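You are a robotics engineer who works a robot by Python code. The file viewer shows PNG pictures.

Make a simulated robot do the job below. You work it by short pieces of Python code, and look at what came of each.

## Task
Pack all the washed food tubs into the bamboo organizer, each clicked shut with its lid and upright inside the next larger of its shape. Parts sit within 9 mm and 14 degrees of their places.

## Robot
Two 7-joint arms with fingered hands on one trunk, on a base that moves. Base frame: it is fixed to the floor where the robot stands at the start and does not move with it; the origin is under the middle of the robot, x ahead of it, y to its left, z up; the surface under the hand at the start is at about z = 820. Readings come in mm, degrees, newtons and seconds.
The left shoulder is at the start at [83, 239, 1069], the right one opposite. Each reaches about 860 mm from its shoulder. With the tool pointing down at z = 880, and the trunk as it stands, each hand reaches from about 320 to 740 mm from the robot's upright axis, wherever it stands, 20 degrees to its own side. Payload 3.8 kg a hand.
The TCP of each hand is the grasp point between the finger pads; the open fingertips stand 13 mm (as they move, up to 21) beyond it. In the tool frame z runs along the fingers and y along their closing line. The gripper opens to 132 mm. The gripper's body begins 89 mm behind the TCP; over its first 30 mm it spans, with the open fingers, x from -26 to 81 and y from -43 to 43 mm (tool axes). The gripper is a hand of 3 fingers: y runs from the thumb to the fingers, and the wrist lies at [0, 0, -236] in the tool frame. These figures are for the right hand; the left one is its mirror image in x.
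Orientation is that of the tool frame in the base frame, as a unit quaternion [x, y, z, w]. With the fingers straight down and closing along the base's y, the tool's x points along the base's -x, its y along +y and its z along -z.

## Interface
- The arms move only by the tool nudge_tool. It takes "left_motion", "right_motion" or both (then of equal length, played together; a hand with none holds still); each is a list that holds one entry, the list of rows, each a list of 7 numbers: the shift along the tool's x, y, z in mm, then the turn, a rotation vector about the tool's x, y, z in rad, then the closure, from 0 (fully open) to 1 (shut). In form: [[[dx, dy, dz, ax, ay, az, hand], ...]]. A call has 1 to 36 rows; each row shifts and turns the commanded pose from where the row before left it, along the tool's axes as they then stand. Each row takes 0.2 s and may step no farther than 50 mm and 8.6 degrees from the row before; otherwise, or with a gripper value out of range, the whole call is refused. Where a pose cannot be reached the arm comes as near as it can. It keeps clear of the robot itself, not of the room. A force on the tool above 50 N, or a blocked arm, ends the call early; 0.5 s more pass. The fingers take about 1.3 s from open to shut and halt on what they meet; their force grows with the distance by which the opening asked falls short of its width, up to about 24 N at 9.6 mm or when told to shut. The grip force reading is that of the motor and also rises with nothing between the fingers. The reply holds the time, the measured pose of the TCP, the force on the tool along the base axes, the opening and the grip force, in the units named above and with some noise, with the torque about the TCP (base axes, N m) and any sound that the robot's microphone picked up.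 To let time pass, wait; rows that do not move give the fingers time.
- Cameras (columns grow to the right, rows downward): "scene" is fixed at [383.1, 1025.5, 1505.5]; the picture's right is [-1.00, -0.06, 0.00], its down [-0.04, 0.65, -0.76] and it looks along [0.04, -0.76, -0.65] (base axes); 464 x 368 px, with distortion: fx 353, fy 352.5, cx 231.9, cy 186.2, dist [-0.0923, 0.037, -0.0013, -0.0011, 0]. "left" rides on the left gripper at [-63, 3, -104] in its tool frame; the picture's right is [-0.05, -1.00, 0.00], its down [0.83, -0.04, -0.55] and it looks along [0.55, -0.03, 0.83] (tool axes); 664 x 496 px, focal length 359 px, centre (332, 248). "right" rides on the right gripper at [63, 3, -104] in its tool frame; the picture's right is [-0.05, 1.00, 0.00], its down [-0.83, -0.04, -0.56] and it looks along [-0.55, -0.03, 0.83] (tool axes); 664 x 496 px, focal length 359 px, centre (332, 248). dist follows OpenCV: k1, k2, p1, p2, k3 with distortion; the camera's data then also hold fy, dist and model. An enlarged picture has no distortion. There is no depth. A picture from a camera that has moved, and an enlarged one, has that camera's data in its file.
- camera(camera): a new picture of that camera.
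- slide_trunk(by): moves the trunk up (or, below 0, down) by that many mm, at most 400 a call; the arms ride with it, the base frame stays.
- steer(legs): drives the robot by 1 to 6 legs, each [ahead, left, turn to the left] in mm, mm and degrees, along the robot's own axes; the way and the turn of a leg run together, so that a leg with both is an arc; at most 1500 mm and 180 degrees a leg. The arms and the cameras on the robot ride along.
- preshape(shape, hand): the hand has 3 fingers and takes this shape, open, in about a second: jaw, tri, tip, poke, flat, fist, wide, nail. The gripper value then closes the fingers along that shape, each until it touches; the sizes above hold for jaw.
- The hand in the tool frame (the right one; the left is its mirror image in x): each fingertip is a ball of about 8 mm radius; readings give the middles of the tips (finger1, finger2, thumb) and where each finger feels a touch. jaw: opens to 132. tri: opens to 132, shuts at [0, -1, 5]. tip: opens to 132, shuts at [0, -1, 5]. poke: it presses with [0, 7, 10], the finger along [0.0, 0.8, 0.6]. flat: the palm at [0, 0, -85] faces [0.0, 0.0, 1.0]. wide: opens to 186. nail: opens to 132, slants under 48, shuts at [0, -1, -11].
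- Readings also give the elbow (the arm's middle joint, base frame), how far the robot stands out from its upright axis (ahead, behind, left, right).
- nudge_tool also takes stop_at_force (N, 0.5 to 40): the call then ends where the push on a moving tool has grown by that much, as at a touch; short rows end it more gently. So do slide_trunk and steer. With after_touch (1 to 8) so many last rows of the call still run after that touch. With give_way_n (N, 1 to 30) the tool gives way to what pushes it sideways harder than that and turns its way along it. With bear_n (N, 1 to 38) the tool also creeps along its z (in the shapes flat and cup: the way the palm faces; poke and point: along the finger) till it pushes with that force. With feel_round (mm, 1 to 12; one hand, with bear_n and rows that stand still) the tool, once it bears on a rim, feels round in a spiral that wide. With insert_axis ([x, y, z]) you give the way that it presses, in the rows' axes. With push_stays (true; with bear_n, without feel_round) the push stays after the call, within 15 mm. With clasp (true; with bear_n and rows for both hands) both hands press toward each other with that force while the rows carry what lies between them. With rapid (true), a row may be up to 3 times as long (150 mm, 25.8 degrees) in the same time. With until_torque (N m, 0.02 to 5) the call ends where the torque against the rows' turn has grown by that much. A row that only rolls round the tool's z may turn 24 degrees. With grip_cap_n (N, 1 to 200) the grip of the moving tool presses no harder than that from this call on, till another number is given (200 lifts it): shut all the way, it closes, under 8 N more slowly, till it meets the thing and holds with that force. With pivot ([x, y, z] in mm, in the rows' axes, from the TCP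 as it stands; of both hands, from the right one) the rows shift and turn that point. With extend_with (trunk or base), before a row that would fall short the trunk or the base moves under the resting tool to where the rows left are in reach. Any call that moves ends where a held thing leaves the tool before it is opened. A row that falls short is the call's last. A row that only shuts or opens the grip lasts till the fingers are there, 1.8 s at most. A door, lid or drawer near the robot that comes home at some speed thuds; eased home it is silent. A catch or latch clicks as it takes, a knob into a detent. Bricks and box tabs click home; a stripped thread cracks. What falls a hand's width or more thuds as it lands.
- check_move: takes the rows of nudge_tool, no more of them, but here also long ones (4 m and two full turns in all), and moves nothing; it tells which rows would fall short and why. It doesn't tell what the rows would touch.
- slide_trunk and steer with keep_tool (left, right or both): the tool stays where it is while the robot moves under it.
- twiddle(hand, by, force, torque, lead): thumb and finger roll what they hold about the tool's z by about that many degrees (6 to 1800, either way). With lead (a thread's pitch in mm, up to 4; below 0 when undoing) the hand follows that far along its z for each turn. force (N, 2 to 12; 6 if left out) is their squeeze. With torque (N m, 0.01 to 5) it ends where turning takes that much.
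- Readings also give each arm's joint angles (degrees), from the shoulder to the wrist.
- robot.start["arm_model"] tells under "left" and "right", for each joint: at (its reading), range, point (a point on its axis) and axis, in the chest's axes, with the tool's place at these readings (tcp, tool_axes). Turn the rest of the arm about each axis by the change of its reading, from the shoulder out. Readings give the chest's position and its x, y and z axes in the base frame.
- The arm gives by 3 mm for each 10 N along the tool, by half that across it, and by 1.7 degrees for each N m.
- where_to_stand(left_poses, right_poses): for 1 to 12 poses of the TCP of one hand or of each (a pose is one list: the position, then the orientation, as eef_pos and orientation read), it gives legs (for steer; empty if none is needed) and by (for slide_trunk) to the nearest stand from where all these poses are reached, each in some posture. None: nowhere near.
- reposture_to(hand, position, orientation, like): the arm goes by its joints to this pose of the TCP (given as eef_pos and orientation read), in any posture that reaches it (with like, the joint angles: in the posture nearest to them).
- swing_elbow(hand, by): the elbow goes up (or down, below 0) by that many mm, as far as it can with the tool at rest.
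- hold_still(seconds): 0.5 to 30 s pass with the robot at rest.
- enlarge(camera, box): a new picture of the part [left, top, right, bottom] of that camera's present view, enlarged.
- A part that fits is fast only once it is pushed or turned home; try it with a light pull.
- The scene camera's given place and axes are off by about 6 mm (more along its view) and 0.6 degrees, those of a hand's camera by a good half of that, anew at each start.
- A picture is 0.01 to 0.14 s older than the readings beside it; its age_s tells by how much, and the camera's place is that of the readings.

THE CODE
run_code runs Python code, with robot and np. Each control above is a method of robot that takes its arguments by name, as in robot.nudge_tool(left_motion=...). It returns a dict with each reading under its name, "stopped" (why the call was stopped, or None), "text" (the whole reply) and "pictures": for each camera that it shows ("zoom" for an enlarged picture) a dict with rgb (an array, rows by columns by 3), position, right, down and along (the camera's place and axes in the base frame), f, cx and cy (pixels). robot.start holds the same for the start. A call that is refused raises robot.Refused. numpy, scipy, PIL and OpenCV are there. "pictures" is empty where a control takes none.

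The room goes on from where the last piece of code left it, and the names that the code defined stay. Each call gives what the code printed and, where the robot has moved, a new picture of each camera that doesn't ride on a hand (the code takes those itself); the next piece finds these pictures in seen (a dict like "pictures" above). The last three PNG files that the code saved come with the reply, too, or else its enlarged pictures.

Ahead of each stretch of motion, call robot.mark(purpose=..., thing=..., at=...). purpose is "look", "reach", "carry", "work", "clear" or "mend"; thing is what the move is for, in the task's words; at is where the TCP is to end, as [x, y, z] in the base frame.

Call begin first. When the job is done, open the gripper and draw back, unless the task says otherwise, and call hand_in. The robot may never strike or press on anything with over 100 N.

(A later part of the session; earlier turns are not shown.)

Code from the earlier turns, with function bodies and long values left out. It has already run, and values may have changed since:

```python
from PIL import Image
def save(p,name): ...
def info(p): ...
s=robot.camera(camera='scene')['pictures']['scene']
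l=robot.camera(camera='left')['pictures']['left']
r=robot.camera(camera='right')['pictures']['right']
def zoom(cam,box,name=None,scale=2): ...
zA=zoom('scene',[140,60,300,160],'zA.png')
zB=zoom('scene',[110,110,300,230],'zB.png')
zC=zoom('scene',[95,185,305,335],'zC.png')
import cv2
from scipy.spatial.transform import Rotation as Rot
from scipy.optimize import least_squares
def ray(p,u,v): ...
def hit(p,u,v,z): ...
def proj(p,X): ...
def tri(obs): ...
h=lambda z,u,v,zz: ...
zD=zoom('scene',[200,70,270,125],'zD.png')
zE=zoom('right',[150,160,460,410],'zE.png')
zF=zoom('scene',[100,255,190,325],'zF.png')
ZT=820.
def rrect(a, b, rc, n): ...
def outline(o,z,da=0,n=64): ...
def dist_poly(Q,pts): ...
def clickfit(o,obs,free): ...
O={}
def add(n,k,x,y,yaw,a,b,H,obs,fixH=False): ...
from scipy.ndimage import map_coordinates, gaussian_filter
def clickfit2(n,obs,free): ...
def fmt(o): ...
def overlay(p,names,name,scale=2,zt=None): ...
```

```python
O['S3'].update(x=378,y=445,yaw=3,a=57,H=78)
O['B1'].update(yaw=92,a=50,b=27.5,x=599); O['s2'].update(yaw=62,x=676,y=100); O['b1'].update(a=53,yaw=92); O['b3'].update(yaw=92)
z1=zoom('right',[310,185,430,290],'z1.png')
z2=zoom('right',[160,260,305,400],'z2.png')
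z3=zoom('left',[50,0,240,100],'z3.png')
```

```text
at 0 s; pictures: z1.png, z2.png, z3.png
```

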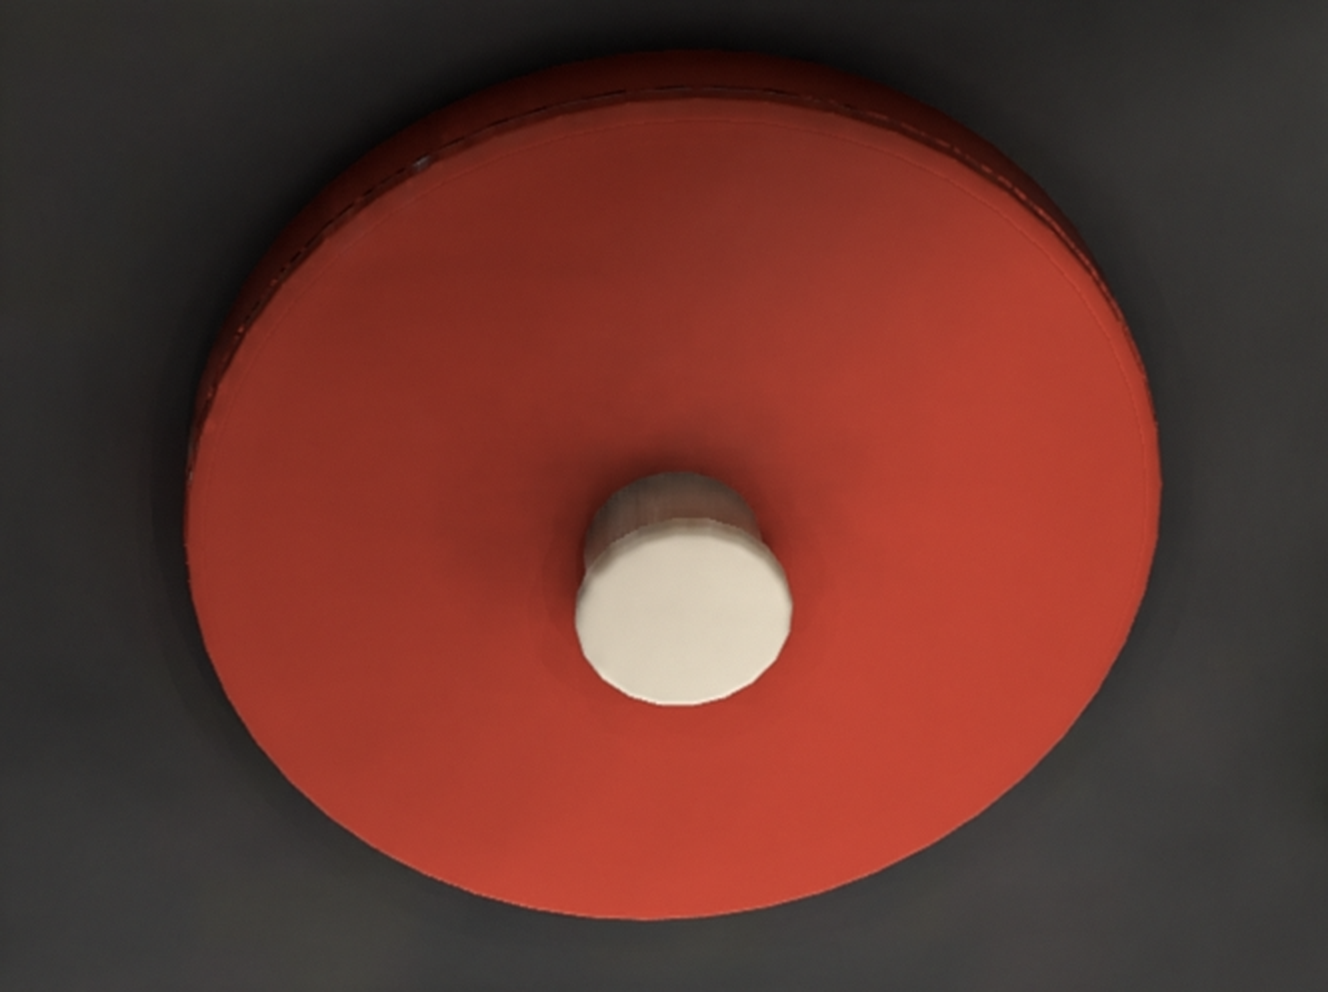

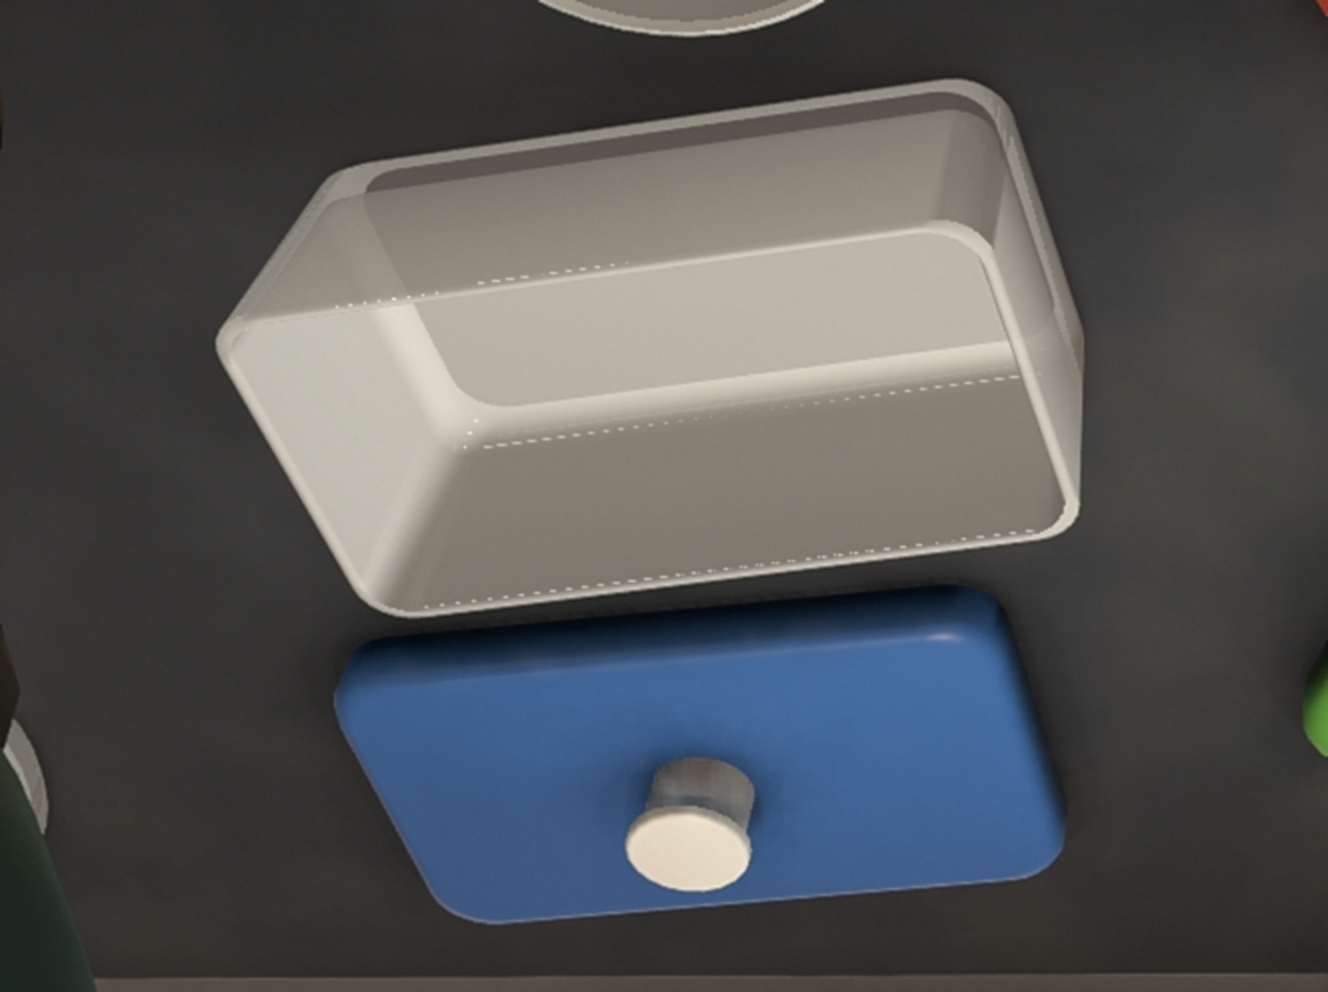

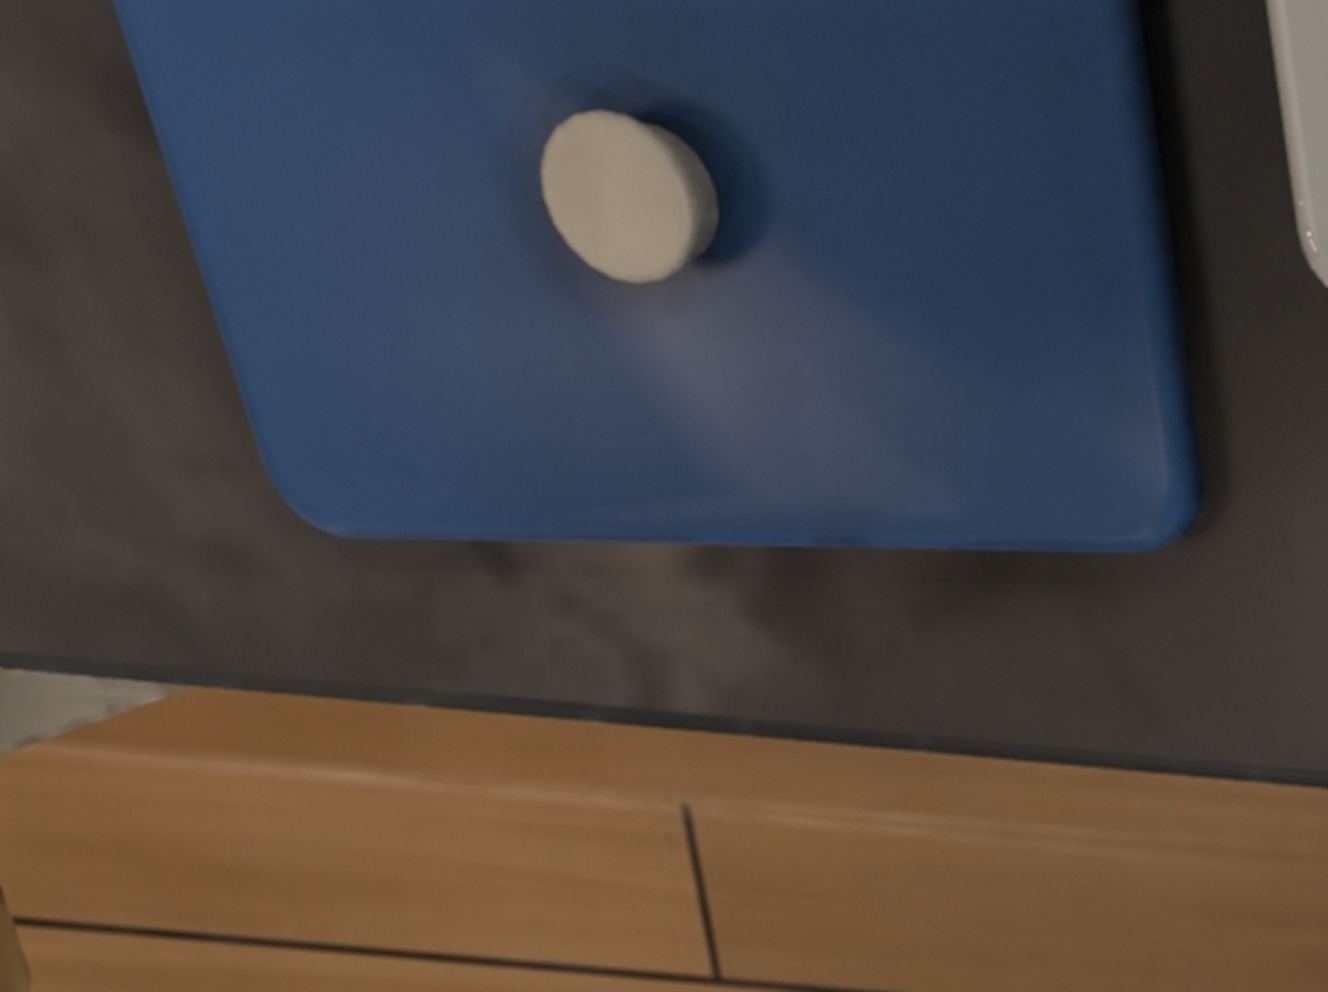

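```python
P={};PR={}
def par(n,v,sig,mean=None):
    P[n]=float(v);PR[n]=(float(v if mean is None else mean),sig)
par('ZT',820,4);par('taper',2,2);par('rcT',6,2);par('rcL',8,2);par('lidHc',9,2);par('lidHr',9,2);par('re',3,1.5);par('kR',9.7,1);par('kH',25,3)
for c,st,sr in(('scene',7,.6),('left',3,.35),('right',3,.35)):
    for i in range(3): par(f'{c}.t{i}',0,st);par(f'{c}.r{i}',0,sr)
KIND={}
def newobj(n,o):
    KIND[n]=o['k']
    par(n+'.x',o['x'],50);par(n+'.y',o['y'],50);par(n+'.a',o['a'],5)
    if o['k']!='c':par(n+'.yaw',o['yaw'],30)
    if o['k']=='r':par(n+'.b',o['b'],5)
    if n[0].isupper():par(n+'.H',o['H'],8)
for n,o in O.items(): newobj(n,o)
VIEWS={};NV=[0]
def newview(cam):
    v=f'v{NV[0]}';NV[0]+=1;VIEWS[v]=cam
    if cam!='scene':
        for i in range(3): par(f'{v}.t{i}',0,.3);par(f'{v}.r{i}',0,.06)
    return v
def corr(p,P=P):
    cam=VIEWS[p['v']]
    t=np.array([P[f'{cam}.t{i}']+P.get(f"{p['v']}.t{i}",0) for i in range(3)]);w=np.array([P[f'{cam}.r{i}']+P.get(f"{p['v']}.r{i}",0) for i in range(3)])
    R=np.stack([p['right'],p['down'],p['along']],1);U,_,Vt=np.linalg.svd(R);R=U@Vt
    R2=R@Rot.from_rotvec(np.radians(w)).as_matrix()
    return dict(p,position=np.array(p['position'])+R@t,right=R2[:,0],down=R2[:,1],along=R2[:,2])
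NS=96
def curve(n,wh,P=P):
    k=KIND[n];tub=n[0].isupper();bn=n.split('@')[0]
    o=dict(k=k,x=P[n+'.x'],y=P[n+'.y'],yaw=P.get(n+'.yaw',0),a=P[bn+'.a'],b=P.get(bn+'.b',0),rc=P['rcT'] if tub else P['rcL'])
    z0=P.get(n+'.z',P['ZT']);rad=0
    if tub:
        X,N=outline(o,z0+P[bn+'.H'],0,NS) if wh=='t' else outline(o,z0,-P['taper'],NS)
    elif wh=='k':
        X,N=outline(dict(o,k='c',a=P['kR']),z0+P['kH'],0,NS//2)
    else:
        rad=.3 if k=='c' else P['re'];H=P['lidHc'] if k=='c' else P['lidHr']
        X,N=outline(o,z0+H-rad if wh=='t' else z0+rad,-rad,NS)
    if n+'.tx' in P:
        Rt=Rot.from_rotvec(np.radians([P[n+'.tx'],P[n+'.ty'],0])).as_matrix();c=np.array([o['x'],o['y'],z0+18]);X=(X-c)@Rt.T+c;N=N@Rt.T
    return X,N,rad
def pcurve(p,n,wh,P=P):
    q=corr(p,P);X,N,rad=curve(n,wh,P);Q=proj(q,X)
    T=np.cross([0,0,1],N);Tq=proj(q,X+T*.5)-Q;nn=np.stack([Tq[:,1],-Tq[:,0]],1);nn/=np.linalg.norm(nn,axis=1)[:,None]
    nn*=np.sign(((proj(q,X+N*.5)-Q)*nn).sum(1))[:,None]
    dep=(X-q['position'])@q['along'];sc=q['f']/dep
    V=X-q['position'];far=(N*V).sum(1)/np.linalg.norm(V,axis=1)
    return Q+nn*(rad*sc)[:,None],nn,sc,far
BL={}
def extract(p,n,wh,win,near=False,mask=None):
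    Q,nn,sc,far=pcurve(p,n,wh);tub=n[0].isupper()
    if 'sm' not in p: p['sm']=gaussian_filter(p['rgb'].astype(np.float32),(.8,.8,0))
    im=p['sm'];Hh,W=im.shape[:2]
    if wh=='k': ok=far>-.15
    elif wh=='t': ok=(far>.03)|near
    else: ok=far<-.05
    idx=[];E=[];Wt=[]
    for i in np.where(ok)[0]:
        w=max(win*sc[i],2.5);s_=np.arange(-w-2,w+2.01,.5);pts=Q[i]+s_[:,None]*nn[i]
        if pts.min()<1 or pts[:,0].max()>W-2 or pts[:,1].max()>Hh-2: continue
        if mask is not None and mask(Q[i]): continue
        C=np.stack([map_coordinates(im[...,c],pts[:,::-1].T,order=1) for c in range(3)],1)
        teal=((C[:,1]>C[:,0]*1.25+4)&(C[:,2]>C[:,0]*1.2+3)&(C[:,1]>C[:,2]*.85)&(C[:,2]>C[:,1]*.7))
        if teal.mean()>.2: continue
        if tub: f=C.mean(1) if True else 0;thr=2
        elif wh=='k': f=C.min(1);thr=5
        else:
            ch={'r':0,'s':1,'b':2}[n[0]];ot=[c for c in range(3) if c!=ch];f=C[:,ch]-C[:,ot].mean(1);f=np.sqrt(np.maximum(f,0)+8)*14;thr=3
        g=-np.gradient(f)*2
        sco=g*np.exp(-.5*(s_/w)**2);j=sco[2:-2].argmax()+2
        if g[j]<thr or g[j]<g[j-1] or g[j]<g[j+1]: continue
        d=.5*(g[j-1]-g[j+1])/(g[j-1]-2*g[j]+g[j+1]-1e-9)
        idx.append(i);E.append(Q[i]+(s_[j]+d*.5)*nn[i])
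    key=(p['id'],n,wh)
    if len(idx)>=5:
        idx=np.array(idx);sig=np.hypot(.7,sc[idx]*(.25 if wh!='b' else .5))*np.sqrt(max(len(idx),12)/12)
        BL[key]=dict(p=p,n=n,wh=wh,idx=idx,E=np.array(E),sig=sig,sc=sc[idx])
    else: BL.pop(key,None)
def bres(b,P):
    if 'fn' in b: return b['fn'](P)
    Q,nn,sc,far=pcurve(b['p'],b['n'],b['wh'],P);i=b['idx']
    return ((Q[i]-b['E'])*nn[i]).sum(1)/b['sig']
class Rec(dict):
    def __init__(s,d): super().__init__(d);s.used=set()
    def __getitem__(s,k): s.used.add(k);return super().__getitem__(k)
    def get(s,k,d=None):
        if k in s: s.used.add(k)
        return super().get(k,d)
def lin(b):
    R=Rec(P);r0=bres(b,R);keys=sorted(R.used);J=[]
    for k in keys:
        v=P[k];P[k]=v+.02;J.append((bres(b,P)-r0)/.02);P[k]=v
    b['lin']=(keys,np.array([P[k] for k in keys]),r0,np.array(J).T)
COV={}
def solve(iters=6,relin=None):
    names=list(P);ix={k:i for i,k in enumerate(names)}
    for k,b in BL.items():
        if 'lin' not in b or (relin and relin(k)): lin(b)
        else:
            keys,x0,_,_=b['lin']
            if np.abs(np.array([P[k] for k in keys])-x0).max()>2.: lin(b)
    for it in range(iters):
        x=np.array([P[k] for k in names]);w0=np.array([1/PR[k][1]**2 for k in names])
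        A=np.diag(w0);g=w0*(x-np.array([PR[k][0] for k in names]))
        for b in BL.values():
            keys,x0,r0,J=b['lin'];ii=[ix[k] for k in keys];r_=r0+J@(x[ii]-x0)
            c=b.get('c',.6 if it>1 else 2.);w=1/(1+(r_/c)**2);b['r']=r_
            A[np.ix_(ii,ii)]+=J.T@(J*w[:,None]);g[ii]+=J.T@(w*r_)
        x-=np.linalg.solve(A,g)
        for k,v in zip(names,x):P[k]=float(v)
    COV.clear();COV.update(zip(names,np.sqrt(np.diag(np.linalg.inv(A)))))
def show(*pre):
    for q in pre: print(q,' '.join(f"{k[len(q)+1:] or ''}={P[k]:.2f}±{COV.get(k,0):.1f}" for k in P if k==q or k.startswith(q+'.')))
PID=[0]
def tag(p,v):
    p['v']=v;p['id']=PID[0];PID[0]+=1;return p
def curves(n): return ['t','b'] if n[0].isupper() else ['t','b','k']
def draw(p,names,scale=1):
    im=cv2.resize(p['rgb'],None,fx=scale,fy=scale,interpolation=cv2.INTER_CUBIC) if scale!=1 else p['rgb'].copy()
    for n in names:
        for wh in curves(n):
            Q,nn,sc,far=pcurve(p,n,wh)
            if sc.min()<0: continue
            cv2.polylines(im,[np.round(((Q+.5)*scale-.5)*16).astype(np.int32)],True,(0,255,255) if wh=='b' else (255,255,0),1,cv2.LINE_AA,4)
            b=BL.get((p['id'],n,wh))
            if b:
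                for e in b['E']: cv2.circle(im,tuple(np.round((e+.5)*scale-.5).astype(int).tolist()),1,(255,0,255),-1)
    return im
def sheet(ims,name,cols=3):
    hh=max(i.shape[0] for i in ims);ww=max(i.shape[1] for i in ims);cols=min(cols,len(ims));rows=-(-len(ims)//cols)
    S=np.zeros((rows*hh,cols*ww,3),np.uint8)
    for k,i in enumerate(ims): S[k//cols*hh:k//cols*hh+i.shape[0],k%cols*ww:k%cols*ww+i.shape[1]]=i
    Image.fromarray(S).save(name)
def zobj(full,n,m=6):
    cam=VIEWS[full['v']];Q=np.vstack([pcurve(full,n,w)[0] for w in curves(n)]);Hh,W=full['rgb'].shape[:2]
    lo=np.maximum(Q.min(0)-m,0);hi=np.minimum(Q.max(0)+m,[W,Hh])
    if (hi-lo).min()<12: return None
    z=robot.enlarge(camera=cam,box=[int(lo[0]),int(lo[1]),int(hi[0]),int(hi[1])])['pictures']['zoom']
    return tag(z,full['v'])
vs=newview('scene');vr=newview('right');vl=newview('left')
for p in (s,zA,zB,zC,zD,zF): tag(p,vs)
for p in (r,zE,z1,z2): tag(p,vr)
for p in (l,z3): tag(p,vl)
def knobpt(p,n,u,v,sig=1.):
    BL[(p['id'],n,'pt')]=dict(fn=lambda P,p=p,n=n:(proj(corr(p,P),[P[n+'.x'],P[n+'.y'],P['ZT']+P['kH']])[0]-[u,v])/sig,c=5)
for p,n,u,v in [(zA,'r2',355/2,629/2),(zA,'s2',113/2,634/2),(zA,'b1',122/2,484/2),(zC,'b2',775/2,479/2),(r,'r2',372,249),(r,'s2',381,357),(r,'b1',236,378),(l,'b2',139,27),(zA,'r4',746/2,251/2),(zA,'b3',764/2,361/2),(zB,'s3',438/2,419/2),(zC,'s1',134/2,502/2)]: knobpt(p,n,u,v)
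PR['ZT']=(820,.5);PR['kH']=(25,.5)
solve();show('scene','right','left','r2','s2','b1','b2')
```

```text
scene t0=-5.52±5.4 r0=-0.17±0.3 t1=2.25±5.4 r1=0.05±0.3 t2=0.76±6.0 r2=0.51±0.4
right t0=0.14±2.8 r0=-0.14±0.3 t1=2.26±2.6 r1=-0.04±0.3 t2=-0.03±2.6 r2=-0.01±0.3
left t0=0.55±2.6 r0=-0.27±0.3 t1=2.47±2.7 r1=0.11±0.3 t2=1.69±2.9 r2=-0.07±0.3
r2 x=540.22±3.4 y=102.40±3.3 a=44.62±5.0
s2 x=676.33±4.0 y=113.02±3.6 a=47.96±5.0 yaw=62.00±30.0
b1 x=703.90±4.7 y=-45.41±4.4 a=53.00±5.0 yaw=92.00±30.0 b=30.69±5.0
b2 x=331.15±3.0 y=587.45±3.1 a=64.05±5.0 yaw=92.33±30.0 b=43.19±5.0
at 0 s; pictures: none, as the robot has not moved
```

```python
# re-seat the objects that only the scene camera saw on the corrected camera
sc_=corr(s)
for n,o in O.items():
    if n in('r2','s2','b1','b2','r4','b3','s3','s1'): continue
    z=ZT+o['H'];uv=proj(s,[o['x'],o['y'],z])[0];X=hit(sc_,*uv,z);P[n+'.x'],P[n+'.y']=X[:2];PR[n+'.x']=(X[0],50);PR[n+'.y']=(X[1],50)
P['R1.x'],P['R1.y']=hit(corr(zE),367/2,287/2,852)[:2];P['R1.H']=32
P['B1.x'],P['B1.y']=hit(corr(zE),385/2,630/2,853)[:2];P['B1.yaw']=94
SZ={n:zobj(s,n,4) for n in O}
RZ={n:zobj(r,n,10) for n in ['R1','B1','r2','s2','b1','s3','R3']}
LZ={n:zobj(l,n,10) for n in ['b2']}
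for n in ['S1','r1']: SZ.pop(n)
def fitall(sets,wins=(5,3,1.5,1)):
    for win in wins:
        for D in sets:
            for n,p in D.items():
                if p is None: continue
                for wh in curves(n): extract(p,n,wh,win,near=(n[0].isupper() and win<2 and False))
        solve()
import time;t0=time.time()
fitall([SZ,RZ,LZ]);print(time.time()-t0)
show('scene','right','left','ZT','taper','rcT','rcL','lidHc','lidHr','re','kR','kH',*O)
L=list(SZ.items())
sheet([draw(p,[n]) for n,p in L[:9]],'o1.png');sheet([draw(p,[n]) for n,p in L[9:]],'o2.png');sheet([draw(p,[n]) for n,p in list(RZ.items())+list(LZ.items())],'o3.png')
```

```text
9.623427867889404
scene t0=-5.58±3.5 r0=-0.32±0.0 t1=2.04±1.6 r1=0.09±0.2 t2=-10.38±4.7 r2=0.46±0.1
right t0=-3.49±2.3 r0=0.28±0.1 t1=3.03±2.1 r1=0.05±0.2 t2=1.47±1.7 r2=-0.08±0.2
left t0=-1.43±2.2 r0=-0.33±0.3 t1=1.84±2.2 r1=-0.12±0.2 t2=4.64±2.0 r2=0.06±0.2
ZT =820.04±0.5
taper =3.35±0.2
rcT =7.38±0.6
rcL =9.49±0.4
lidHc =9.67±0.2
lidHr =9.81±0.3
re =1.24±0.4
kR =9.46±0.1
kH =22.16±0.2
R1 x=512.16±2.6 y=-11.53±2.6 a=29.26±0.2 H=34.48±0.3
R2 x=702.36±3.3 y=-198.49±3.3 a=40.84±0.3 H=58.04±0.5
R3 x=706.37±2.6 y=267.45±2.5 a=52.61±0.3 H=81.77±0.5
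R4 x=600.60±2.5 y=484.47±2.5 a=65.78±0.4 H=103.23±1.0
S2 x=584.09±3.0 y=-182.30±3.2 a=47.52±0.5 yaw=-22.69±0.4 H=59.64±0.7
S3 x=384.24±5.2 y=454.73±9.9 a=56.97±5.0 yaw=3.38±0.4 H=77.82±7.9
B1 x=604.40±2.7 y=-29.33±2.7 a=50.43±0.3 yaw=97.21±0.3 b=27.89±0.2 H=34.21±0.3
B2 x=478.56±2.6 y=628.85±3.0 a=63.21±0.6 yaw=-3.15±0.3 b=40.68±1.4 H=55.70±4.1
B3 x=616.46±3.5 y=-348.98±4.2 a=74.64±0.6 yaw=-0.55±0.4 b=51.52±1.9 H=80.21±1.7
r2 x=541.07±2.4 y=99.32±2.4 a=44.57±0.2
r3 x=438.58±3.0 y=-211.30±3.1 a=56.68±0.3
r4 x=304.90±3.5 y=-398.67±3.8 a=68.75±0.3
s1 x=650.11±2.7 y=619.97±2.8 a=38.11±0.2 yaw=-6.47±0.4
s2 x=678.58±2.7 y=111.11±2.5 a=50.28±0.3 yaw=65.21±0.3
s3 x=529.91±2.3 y=232.27±2.2 a=62.38±0.3 yaw=-4.84±0.3
b1 x=706.34±3.0 y=-48.82±2.9 a=53.32±0.3 yaw=94.83±0.3 b=31.05±0.2
b2 x=329.10±2.4 y=591.24±2.5 a=65.54±0.3 yaw=91.78±0.3 b=43.38±0.2
b3 x=296.86±3.0 y=-226.51±3.2 a=77.49±0.5 yaw=85.36±0.3 b=55.55±0.3
S1 x=477.25±50.0 y=-422.82±50.0 a=34.00±5.0 yaw=-30.00±30.0 H=33.00±8.0
r1 x=454.40±50.0 y=-309.65±50.0 a=32.80±5.0
at 0 s; pictures: o1.png, o2.png, o3.png
```

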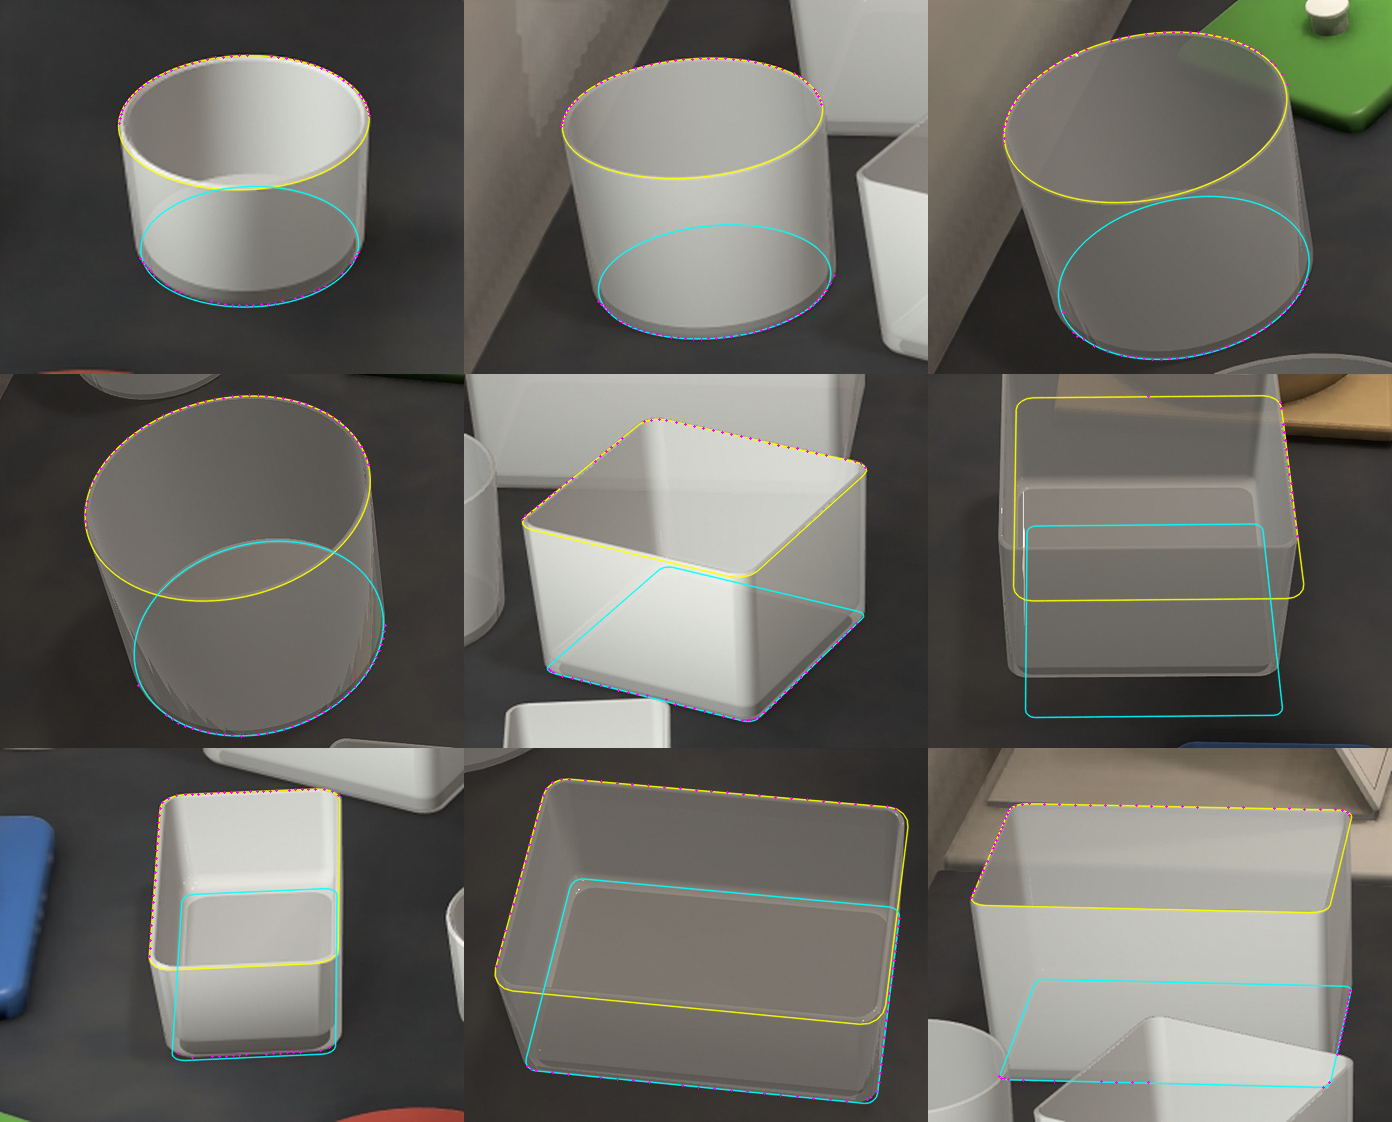

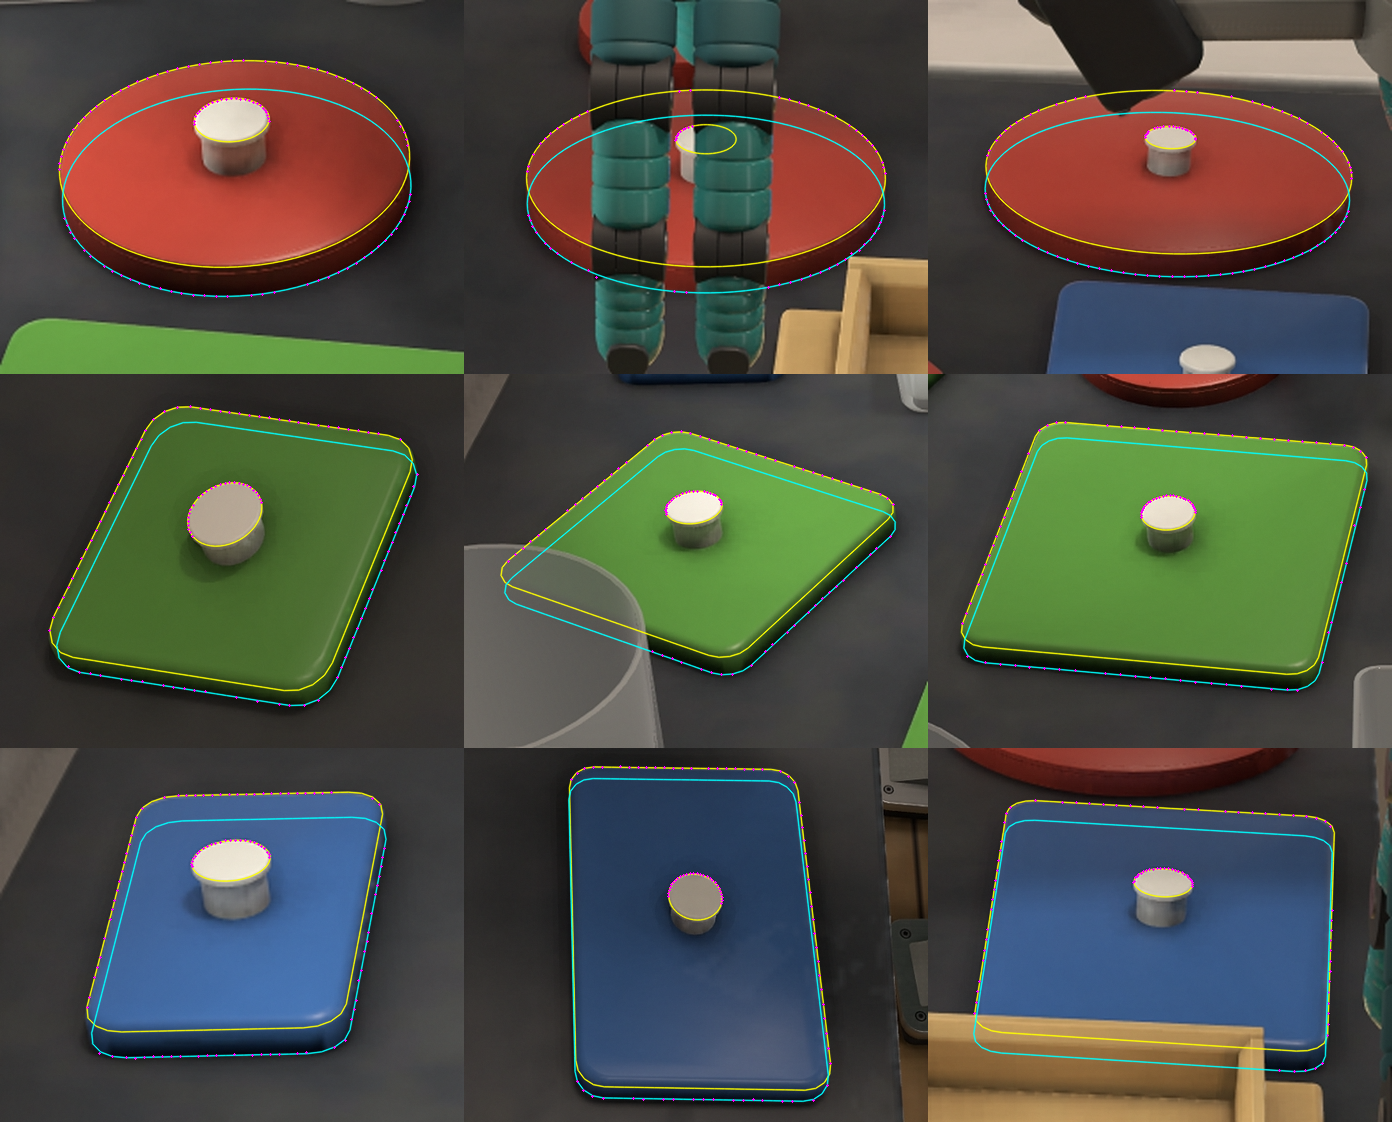

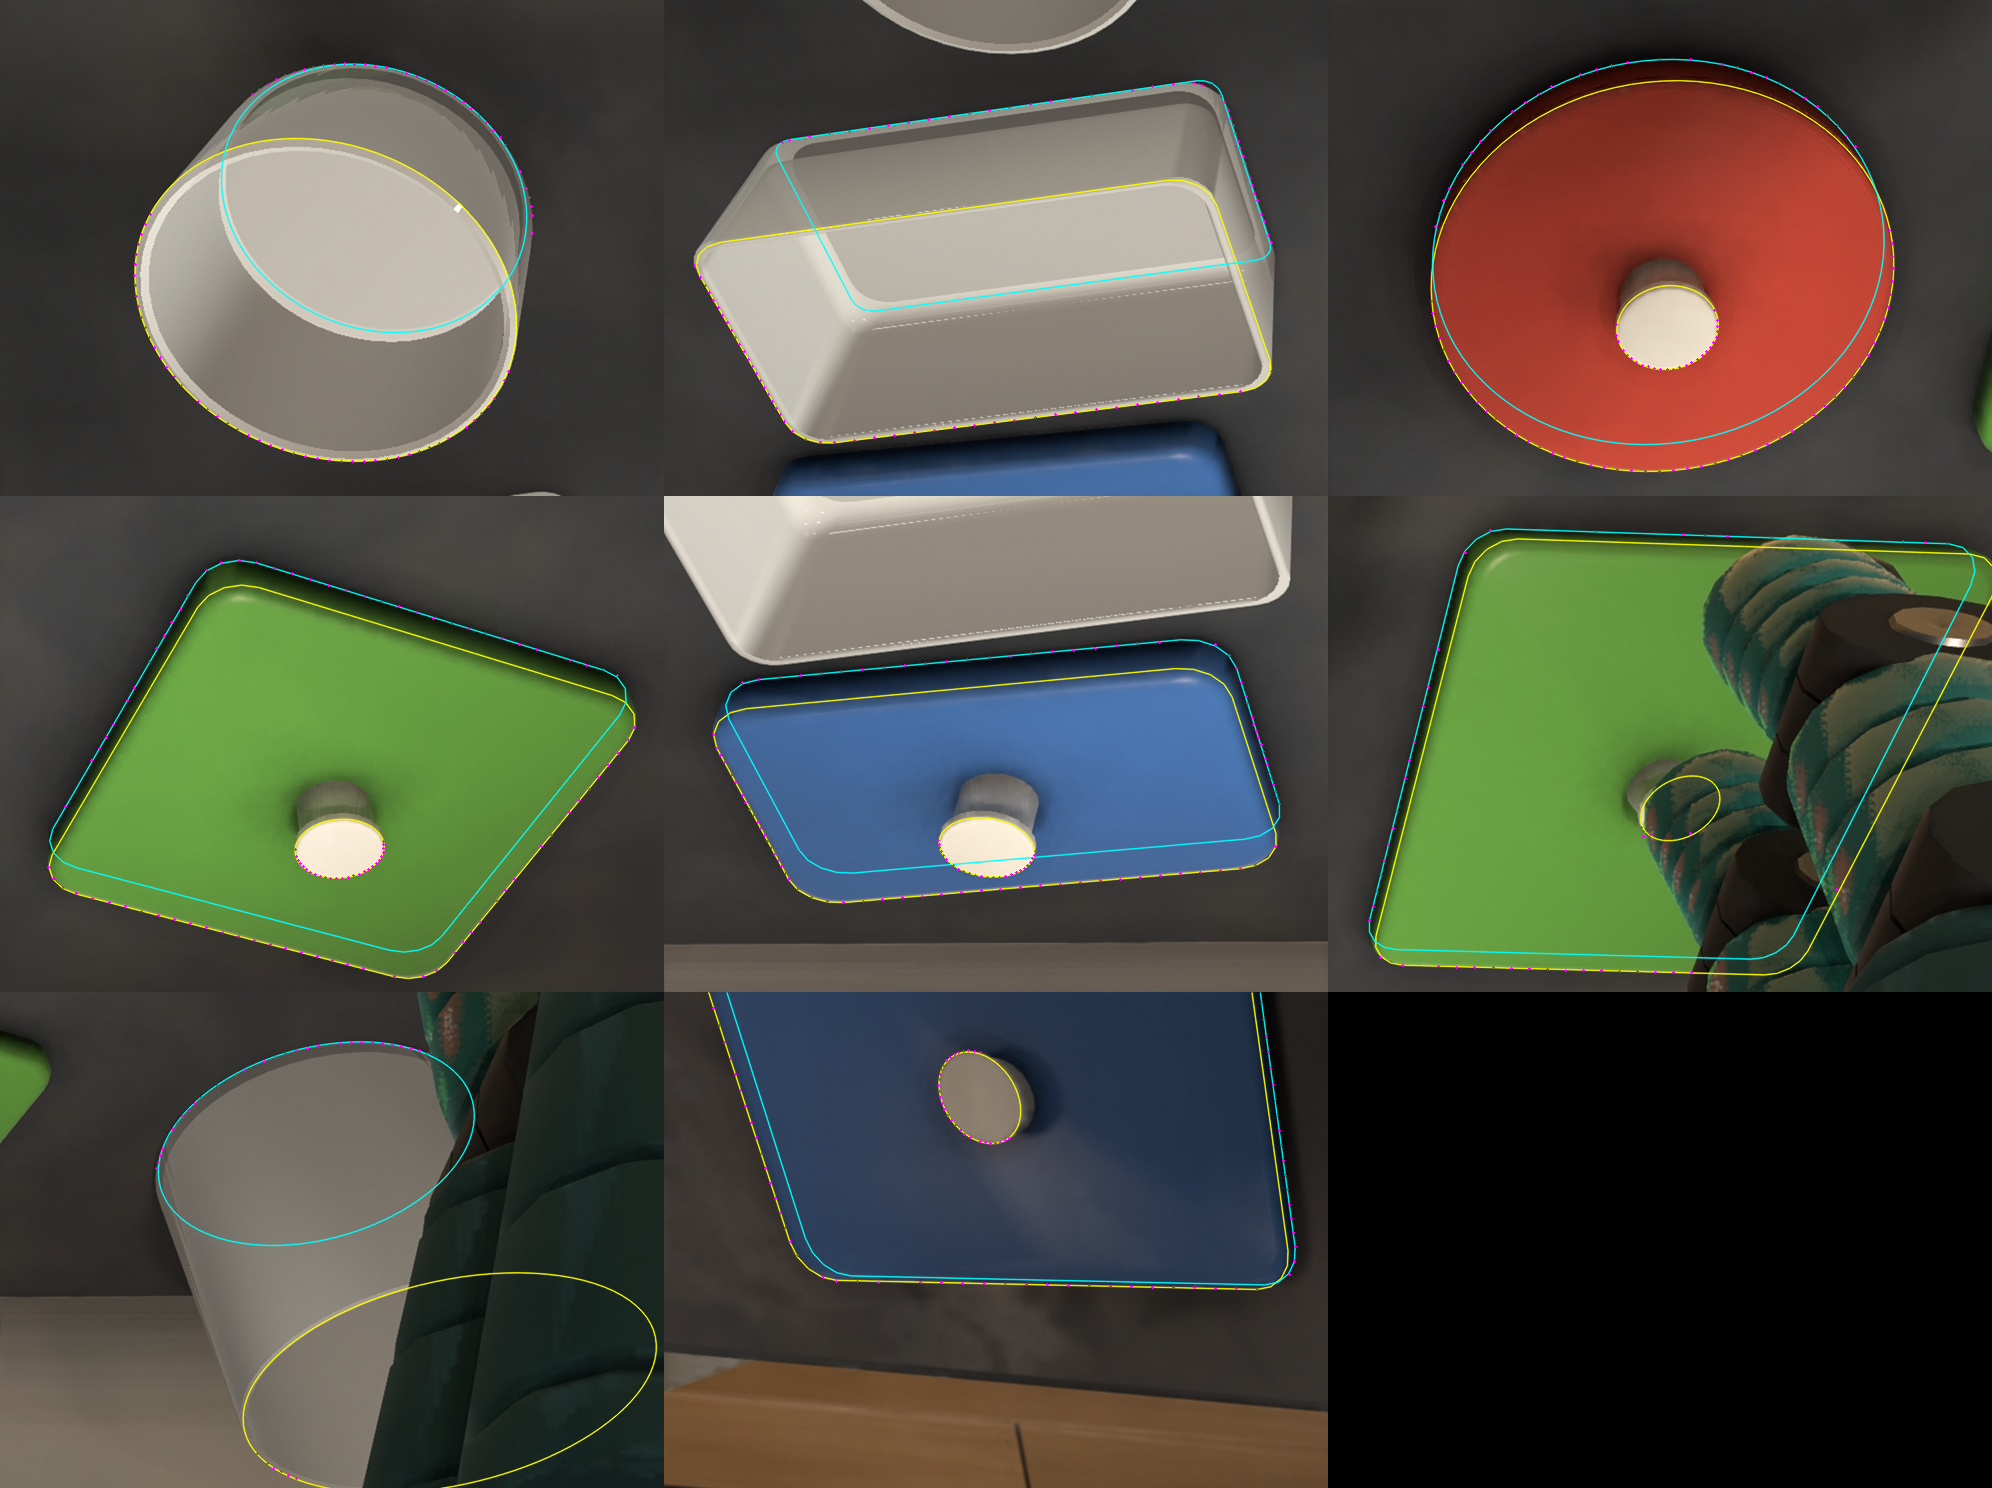

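```python
sc_=corr(s);zc=corr(zC)
X=hit(zc,665/2,168/2,820+81);P['S3.x'],P['S3.y']=X[:2];P['S3.H']=81;P['S3.a']=59.4
for k in list(BL):
    if k[1]=='S3':BL.pop(k)
SZ['S3']=zobj(s,'S3',5)
# sizes follow one step; lids are a fixed margin larger than their tubs
par('step',12.1,1);par('stepH',23,3);par('marg',3,1);par('H1',33,4)
def ties(P):
    R=[]
    for f,m in(('r',4),('s',3),('b',3)):
        for i in range(1,m+1):
            for d in (['a','b'] if f=='b' else ['a']):
                R.append((P[f'{f}{i}.{d}']-P[f'{f.upper()}{i}.{d}']-P['marg'])/.15)
                if i>1:R.append((P[f'{f}{i}.{d}']-P[f'{f}{i-1}.{d}']-P['step'])/.15)
            if i>1:R.append((P[f'{f.upper()}{i}.H']-P[f'{f.upper()}{i-1}.H']-P['stepH'])/.3)
        R.append((P[f'{f.upper()}1.H']-P['H1'])/1.5)
    return np.array(R)
BL[('ties','','')]=dict(fn=ties,c=50)
fitall([{'S3':SZ['S3']}],(5,3,1.5));fitall([SZ,RZ,LZ],(1.5,1))
show('scene','right','left','ZT','taper','step','stepH','marg','H1','kH',*O)
def quat(yaw): return (Rot.from_euler('z',yaw,degrees=True)*Rot.from_quat([0,1,0,0])).as_quat().round(5).tolist()
for n in O:
    pos=[P[n+'.x'],P[n+'.y'],843+(P[n+'.H'] if n[0].isupper() else 0)]
    w=robot.where_to_stand(right_poses=[pos+quat(0)])
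    print(n,np.round(pos),w['text'][:200].replace('\n',' | '))
sheet([draw(SZ['S3'],['S3'],2)],'o1.png')
```

```text
scene t0=-5.96±3.5 r0=-0.23±0.0 t1=3.68±1.6 r1=0.12±0.2 t2=-8.89±4.6 r2=0.45±0.1
right t0=-2.99±2.3 r0=0.33±0.1 t1=3.05±2.1 r1=-0.04±0.1 t2=1.34±1.7 r2=-0.08±0.2
left t0=-1.03±2.2 r0=-0.26±0.3 t1=1.99±2.2 r1=-0.10±0.2 t2=4.52±2.0 r2=-0.02±0.2
ZT =820.04±0.5
taper =3.54±0.2
step =12.14±0.1
stepH =22.94±0.2
marg =3.23±0.1
H1 =35.37±0.9
kH =22.25±0.2
R1 x=511.75±2.6 y=-11.39±2.5 a=29.20±0.2 H=34.80±0.3
R2 x=701.86±3.3 y=-199.30±3.3 a=41.18±0.2 H=57.72±0.3
R3 x=705.93±2.6 y=266.99±2.5 a=53.19±0.3 H=80.70±0.4
R4 x=599.95±2.5 y=484.88±2.5 a=65.49±0.3 H=103.61±0.6
S2 x=583.59±3.0 y=-182.07±3.1 a=47.23±0.3 yaw=-22.68±0.4 H=60.28±0.4
S3 x=389.18±2.2 y=431.61±2.2 a=59.48±0.3 yaw=3.41±0.3 H=83.42±0.5
B1 x=603.84±2.7 y=-29.22±2.7 a=50.52±0.3 yaw=97.24±0.3 b=27.95±0.2 H=34.38±0.3
B2 x=478.21±2.5 y=629.32±2.6 a=62.75±0.3 yaw=-3.15±0.3 b=40.14±0.2 H=57.20±0.4
B3 x=616.07±3.5 y=-350.09±3.7 a=74.77±0.4 yaw=-0.56±0.4 b=52.27±0.3 H=80.00±0.5
r2 x=540.68±2.4 y=99.32±2.3 a=44.46±0.2
r3 x=438.26±3.0 y=-211.92±3.0 a=56.55±0.3
r4 x=304.53±3.5 y=-399.88±3.7 a=68.71±0.3
s1 x=649.40±2.7 y=619.82±2.8 a=38.30±0.2 yaw=-6.46±0.4
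s2 x=677.98±2.7 y=111.02±2.5 a=50.49±0.3 yaw=65.21±0.3
s3 x=529.51±2.3 y=232.35±2.2 a=62.64±0.3 yaw=-4.97±0.3
b1 x=705.79±3.0 y=-48.92±2.9 a=53.69±0.3 yaw=94.82±0.3 b=31.24±0.2
b2 x=329.22±2.4 y=591.15±2.5 a=65.85±0.3 yaw=91.76±0.3 b=43.40±0.2
b3 x=296.60±3.0 y=-227.20±3.1 a=77.99±0.4 yaw=85.34±0.3 b=55.54±0.3
S1 x=477.25±50.0 y=-422.82±50.0 a=35.07±0.3 yaw=-30.00±30.0 H=37.26±0.5
r1 x=454.40±50.0 y=-309.65±50.0 a=32.38±0.2
R1 [512. -11. 878.] legs: [] | by: 0.0
R2 [ 702. -199.  901.] legs: [[75.0, 0.0, 0.0], [0.0, 0.0, 15.0]] | by: 0.0
R3 [706. 267. 924.] legs: [[75.0, 225.0, 0.0], [0.0, 0.0, 30.0]] | by: 0.0
R4 [600. 485. 947.] legs: [[75.0, 300.0, 0.0], [0.0, 0.0, 30.0]] | by: 0.0
S2 [ 584. -182.  903.] legs: [] | by: 0.0
S3 [389. 432. 926.] legs: [[75.0, 225.0, 0.0]] | by: 0.0
B1 [604. -29. 877.] legs: [[75.0, 0.0, 0.0]] | by: 0.0
B2 [478. 629. 900.] legs: [[75.0, 375.0, 0.0], [0.0, 0.0, 30.0]] | by: 0.0
B3 [ 616. -350.  923.] legs: [[75.0, 0.0, 0.0]] | by: 0.0
r2 [541.  99. 843.] legs: [[0.0, 0.0, 15.0]] | by: 0.0
r3 [ 438. -212.  843.] legs: [] | by: 0.0
r4 [ 305. -400.  843.] legs: [] | by: 0.0
s1 [649. 620. 843.] legs: [[75.0, 300.0, 0.0], [0.0, 0.0, 60.0]] | by: 0.0
s2 [678. 111. 843.] legs: [[75.0, 150.0, 0.0], [0.0, 0.0, 15.0]] | by: 0.0
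s3 [530. 232. 843.] legs: [[75.0, 150.0, 0.0]] | by: 0.0
b1 [706. -49. 843.] legs: [[75.0, 75.0, 0.0], [0.0, 0.0, 15.0]] | by: 0.0
b2 [329. 591. 843.] legs: [[75.0, 375.0, 0.0]] | by: 0.0
b3 [ 297. -227.  843.] legs: [] | by: 0.0
S1 [ 477. -423.  880.] legs: [] | by: 0.0
r1 [ 454. -310.  843.] legs: [] | by: 0.0
at 0 s; pictures: scene, o1.png
```

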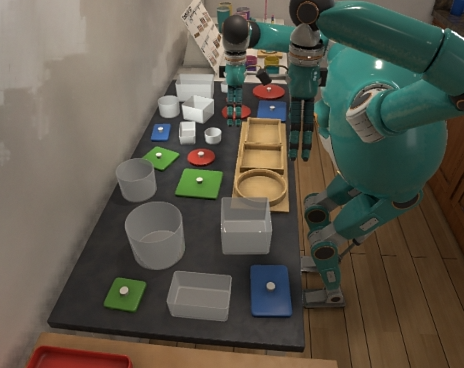

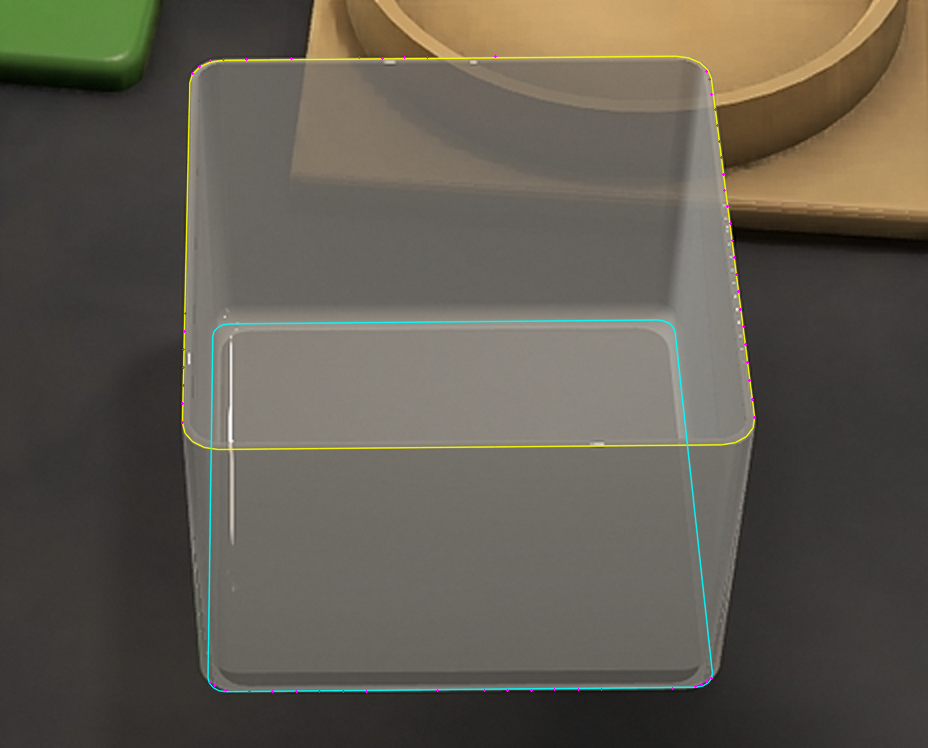

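```python
lc=corr(l)
print('toe',hit(lc,405,130,20),hit(lc,405,165,20),'edge',hit(lc,45,95,820),hit(lc,400,126,820),hit(lc,660,147,820))
print('scene toe',hit(sc_,302,300,20),'edge',hit(sc_,304,347,820),hit(sc_,298,230,820),'wall',hit(corr(r),160,398,820),hit(corr(r),480,397,820))
AM=robot.start['arm_model']
def fk(hand,q):
    m=AM[hand];R=np.eye(3);t=np.zeros(3);pts=[];axs=[]
    for i in range(7):
        a=np.array(m['axis'][i]);a/=np.linalg.norm(a);p=np.array(m['point'][i])
        pts.append(R@p+t);axs.append(R@a)
        Ri=Rot.from_rotvec(a*np.radians(q[i]-m['at'][i])).as_matrix()
        t=R@(p-Ri@p)+t;R=R@Ri
    return R@np.array(m['tcp'])+t,R@np.array(m['tool_axes']).T,np.array(pts),np.array(axs)
CH0=np.array(robot.start['chest position']);CA0=np.array(robot.start['chest axes']).T
for hd in('left','right'):
    p_,R_,pts,_=fk(hd,AM[hd]['at']);print(hd,CA0@p_+CH0,'\n',(CA0@pts.T).T+CH0)
def toolR(yaw): return Rot.from_quat(quat(yaw)).as_matrix()
def rows_to(p0,R0,p1,R1,g=0):
    return [list(R0.T@(np.array(p1)-p0))+list(Rot.from_matrix(R0.T@R1).as_rotvec())+[g]]
p0=np.array(robot.start['right_eef_pos']);R0=toolR(0)
for tgt in ([706,-49,843],[702,-199,900],[604,-29,877],[454,-310,843],[305,-400,843],[297,-227,843],[335,-55,930],[541,99,843],[616,-350,1010]):
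    c=robot.check_move(right_motion=[rows_to(p0,R0,tgt,R0)]);print(tgt,c['text'][:400])
zG=zoom('scene',[270,130,464,330],'zG.png')
```

```text
toe [ 28.5 158.6  20. ] [-91.4 138.6  20. ] edge [261.7 714.5 820. ] [249.5 335.7 820. ] [241.7  36.6 820. ]
scene toe [109.2 119.8  20. ] edge [264.3 717.7 820. ] [250.2 402.5 820. ] wall [ 765.9 -162.   820. ] [783.5 238.2 820. ]
left [ 294.4  412.2 1122.9] 
 [[  58.1  173.9 1064.9]
 [  81.7  238.6 1068.4]
 [  54.4  311.9 1125.4]
 [  16.8  481.8 1272.1]
 [ 106.7  473.5 1314.4]
 [ 294.3  412.2 1359.2]
 [ 294.3  412.2 1304.2]]
right [432.4  73.  986.9] 
 [[  58.1 -173.9 1064.9]
 [  87.  -233.8 1083.4]
 [ 183.2 -234.5 1092.8]
 [ 407.1 -208.1 1124.4]
 [ 435.2 -118.5 1158. ]
 [ 432.3   73.  1223.2]
 [ 432.3   73.  1168.3]]
[706, -49, 843] right hand would fall short: row 1 (row 1: the arm is stretched; short by 30.0 mm and 0.0 degrees; no clear posture reaches the last pose from here; it does with the base 100.0 mm ahead and 0.0 to the left; it does with the tool turned by [21.0, -21.0, 0.0] degrees about the base axes; with extend_with the robot looks for a place from which the rows are in reach)
right fingertips at the last pose,
[702, -199, 900] every row is in reach
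right fingertips at the last pose, as now bent (base frame): [[689.0, -126.0, 895.0], [713.0, -126.0, 895.0], [701.0, -275.0, 896.0]]
[604, -29, 877] every row is in reach
right fingertips at the last pose, as now bent (base frame): [[591.0, 44.0, 872.0], [615.0, 44.0, 872.0], [603.0, -105.0, 873.0]]
[454, -310, 843] every row is in reach
right fingertips at the last pose, as now bent (base frame): [[441.0, -237.0, 838.0], [465.0, -237.0, 838.0], [453.0, -386.0, 839.0]]
[305, -400, 843] every row is in reach
right fingertips at the last pose, as now bent (base frame): [[292.0, -327.0, 837.0], [316.0, -327.0, 837.0], [304.0, -476.0, 839.0]]
[297, -227, 843] right hand would fall short: row 1 (row 1: joint 4, 6 at its end (1 is at the shoulder); short by 65.0 mm and 0.0 degrees; another posture of the arm reaches the last pose; with extend_with the robot looks for a place from which the rows are in reach)
right fingertips at the last pose, as now bent (base frame): [[284.0, -154.0, 837.0], [308.0, -154.0, 837.0], [296.0, -303.0, 838.0]]
[335, -55, 930] every row is in reach
right fingertips at the last pose, as now bent (base frame): [[322.0, 18.0, 924.0], [346.0, 18.0, 924.0], [334.0, -131.0, 925.0]]
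[541, 99, 843] every row is in reach
right fingertips at the last pose, as now bent (base frame): [[528.0, 172.0, 837.0], [552.0, 172.0, 838.0], [540.0, 23.0, 839.0]]
[616, -350, 1010] every row is in reach
right fingertips at the last pose, as now bent (base frame): [[603.0, -277.0, 1005.0], [627.0, -277.0, 1005.0], [615.0, -426.0, 1006.0]]
at 0 s; pictures: scene, zG.png
```

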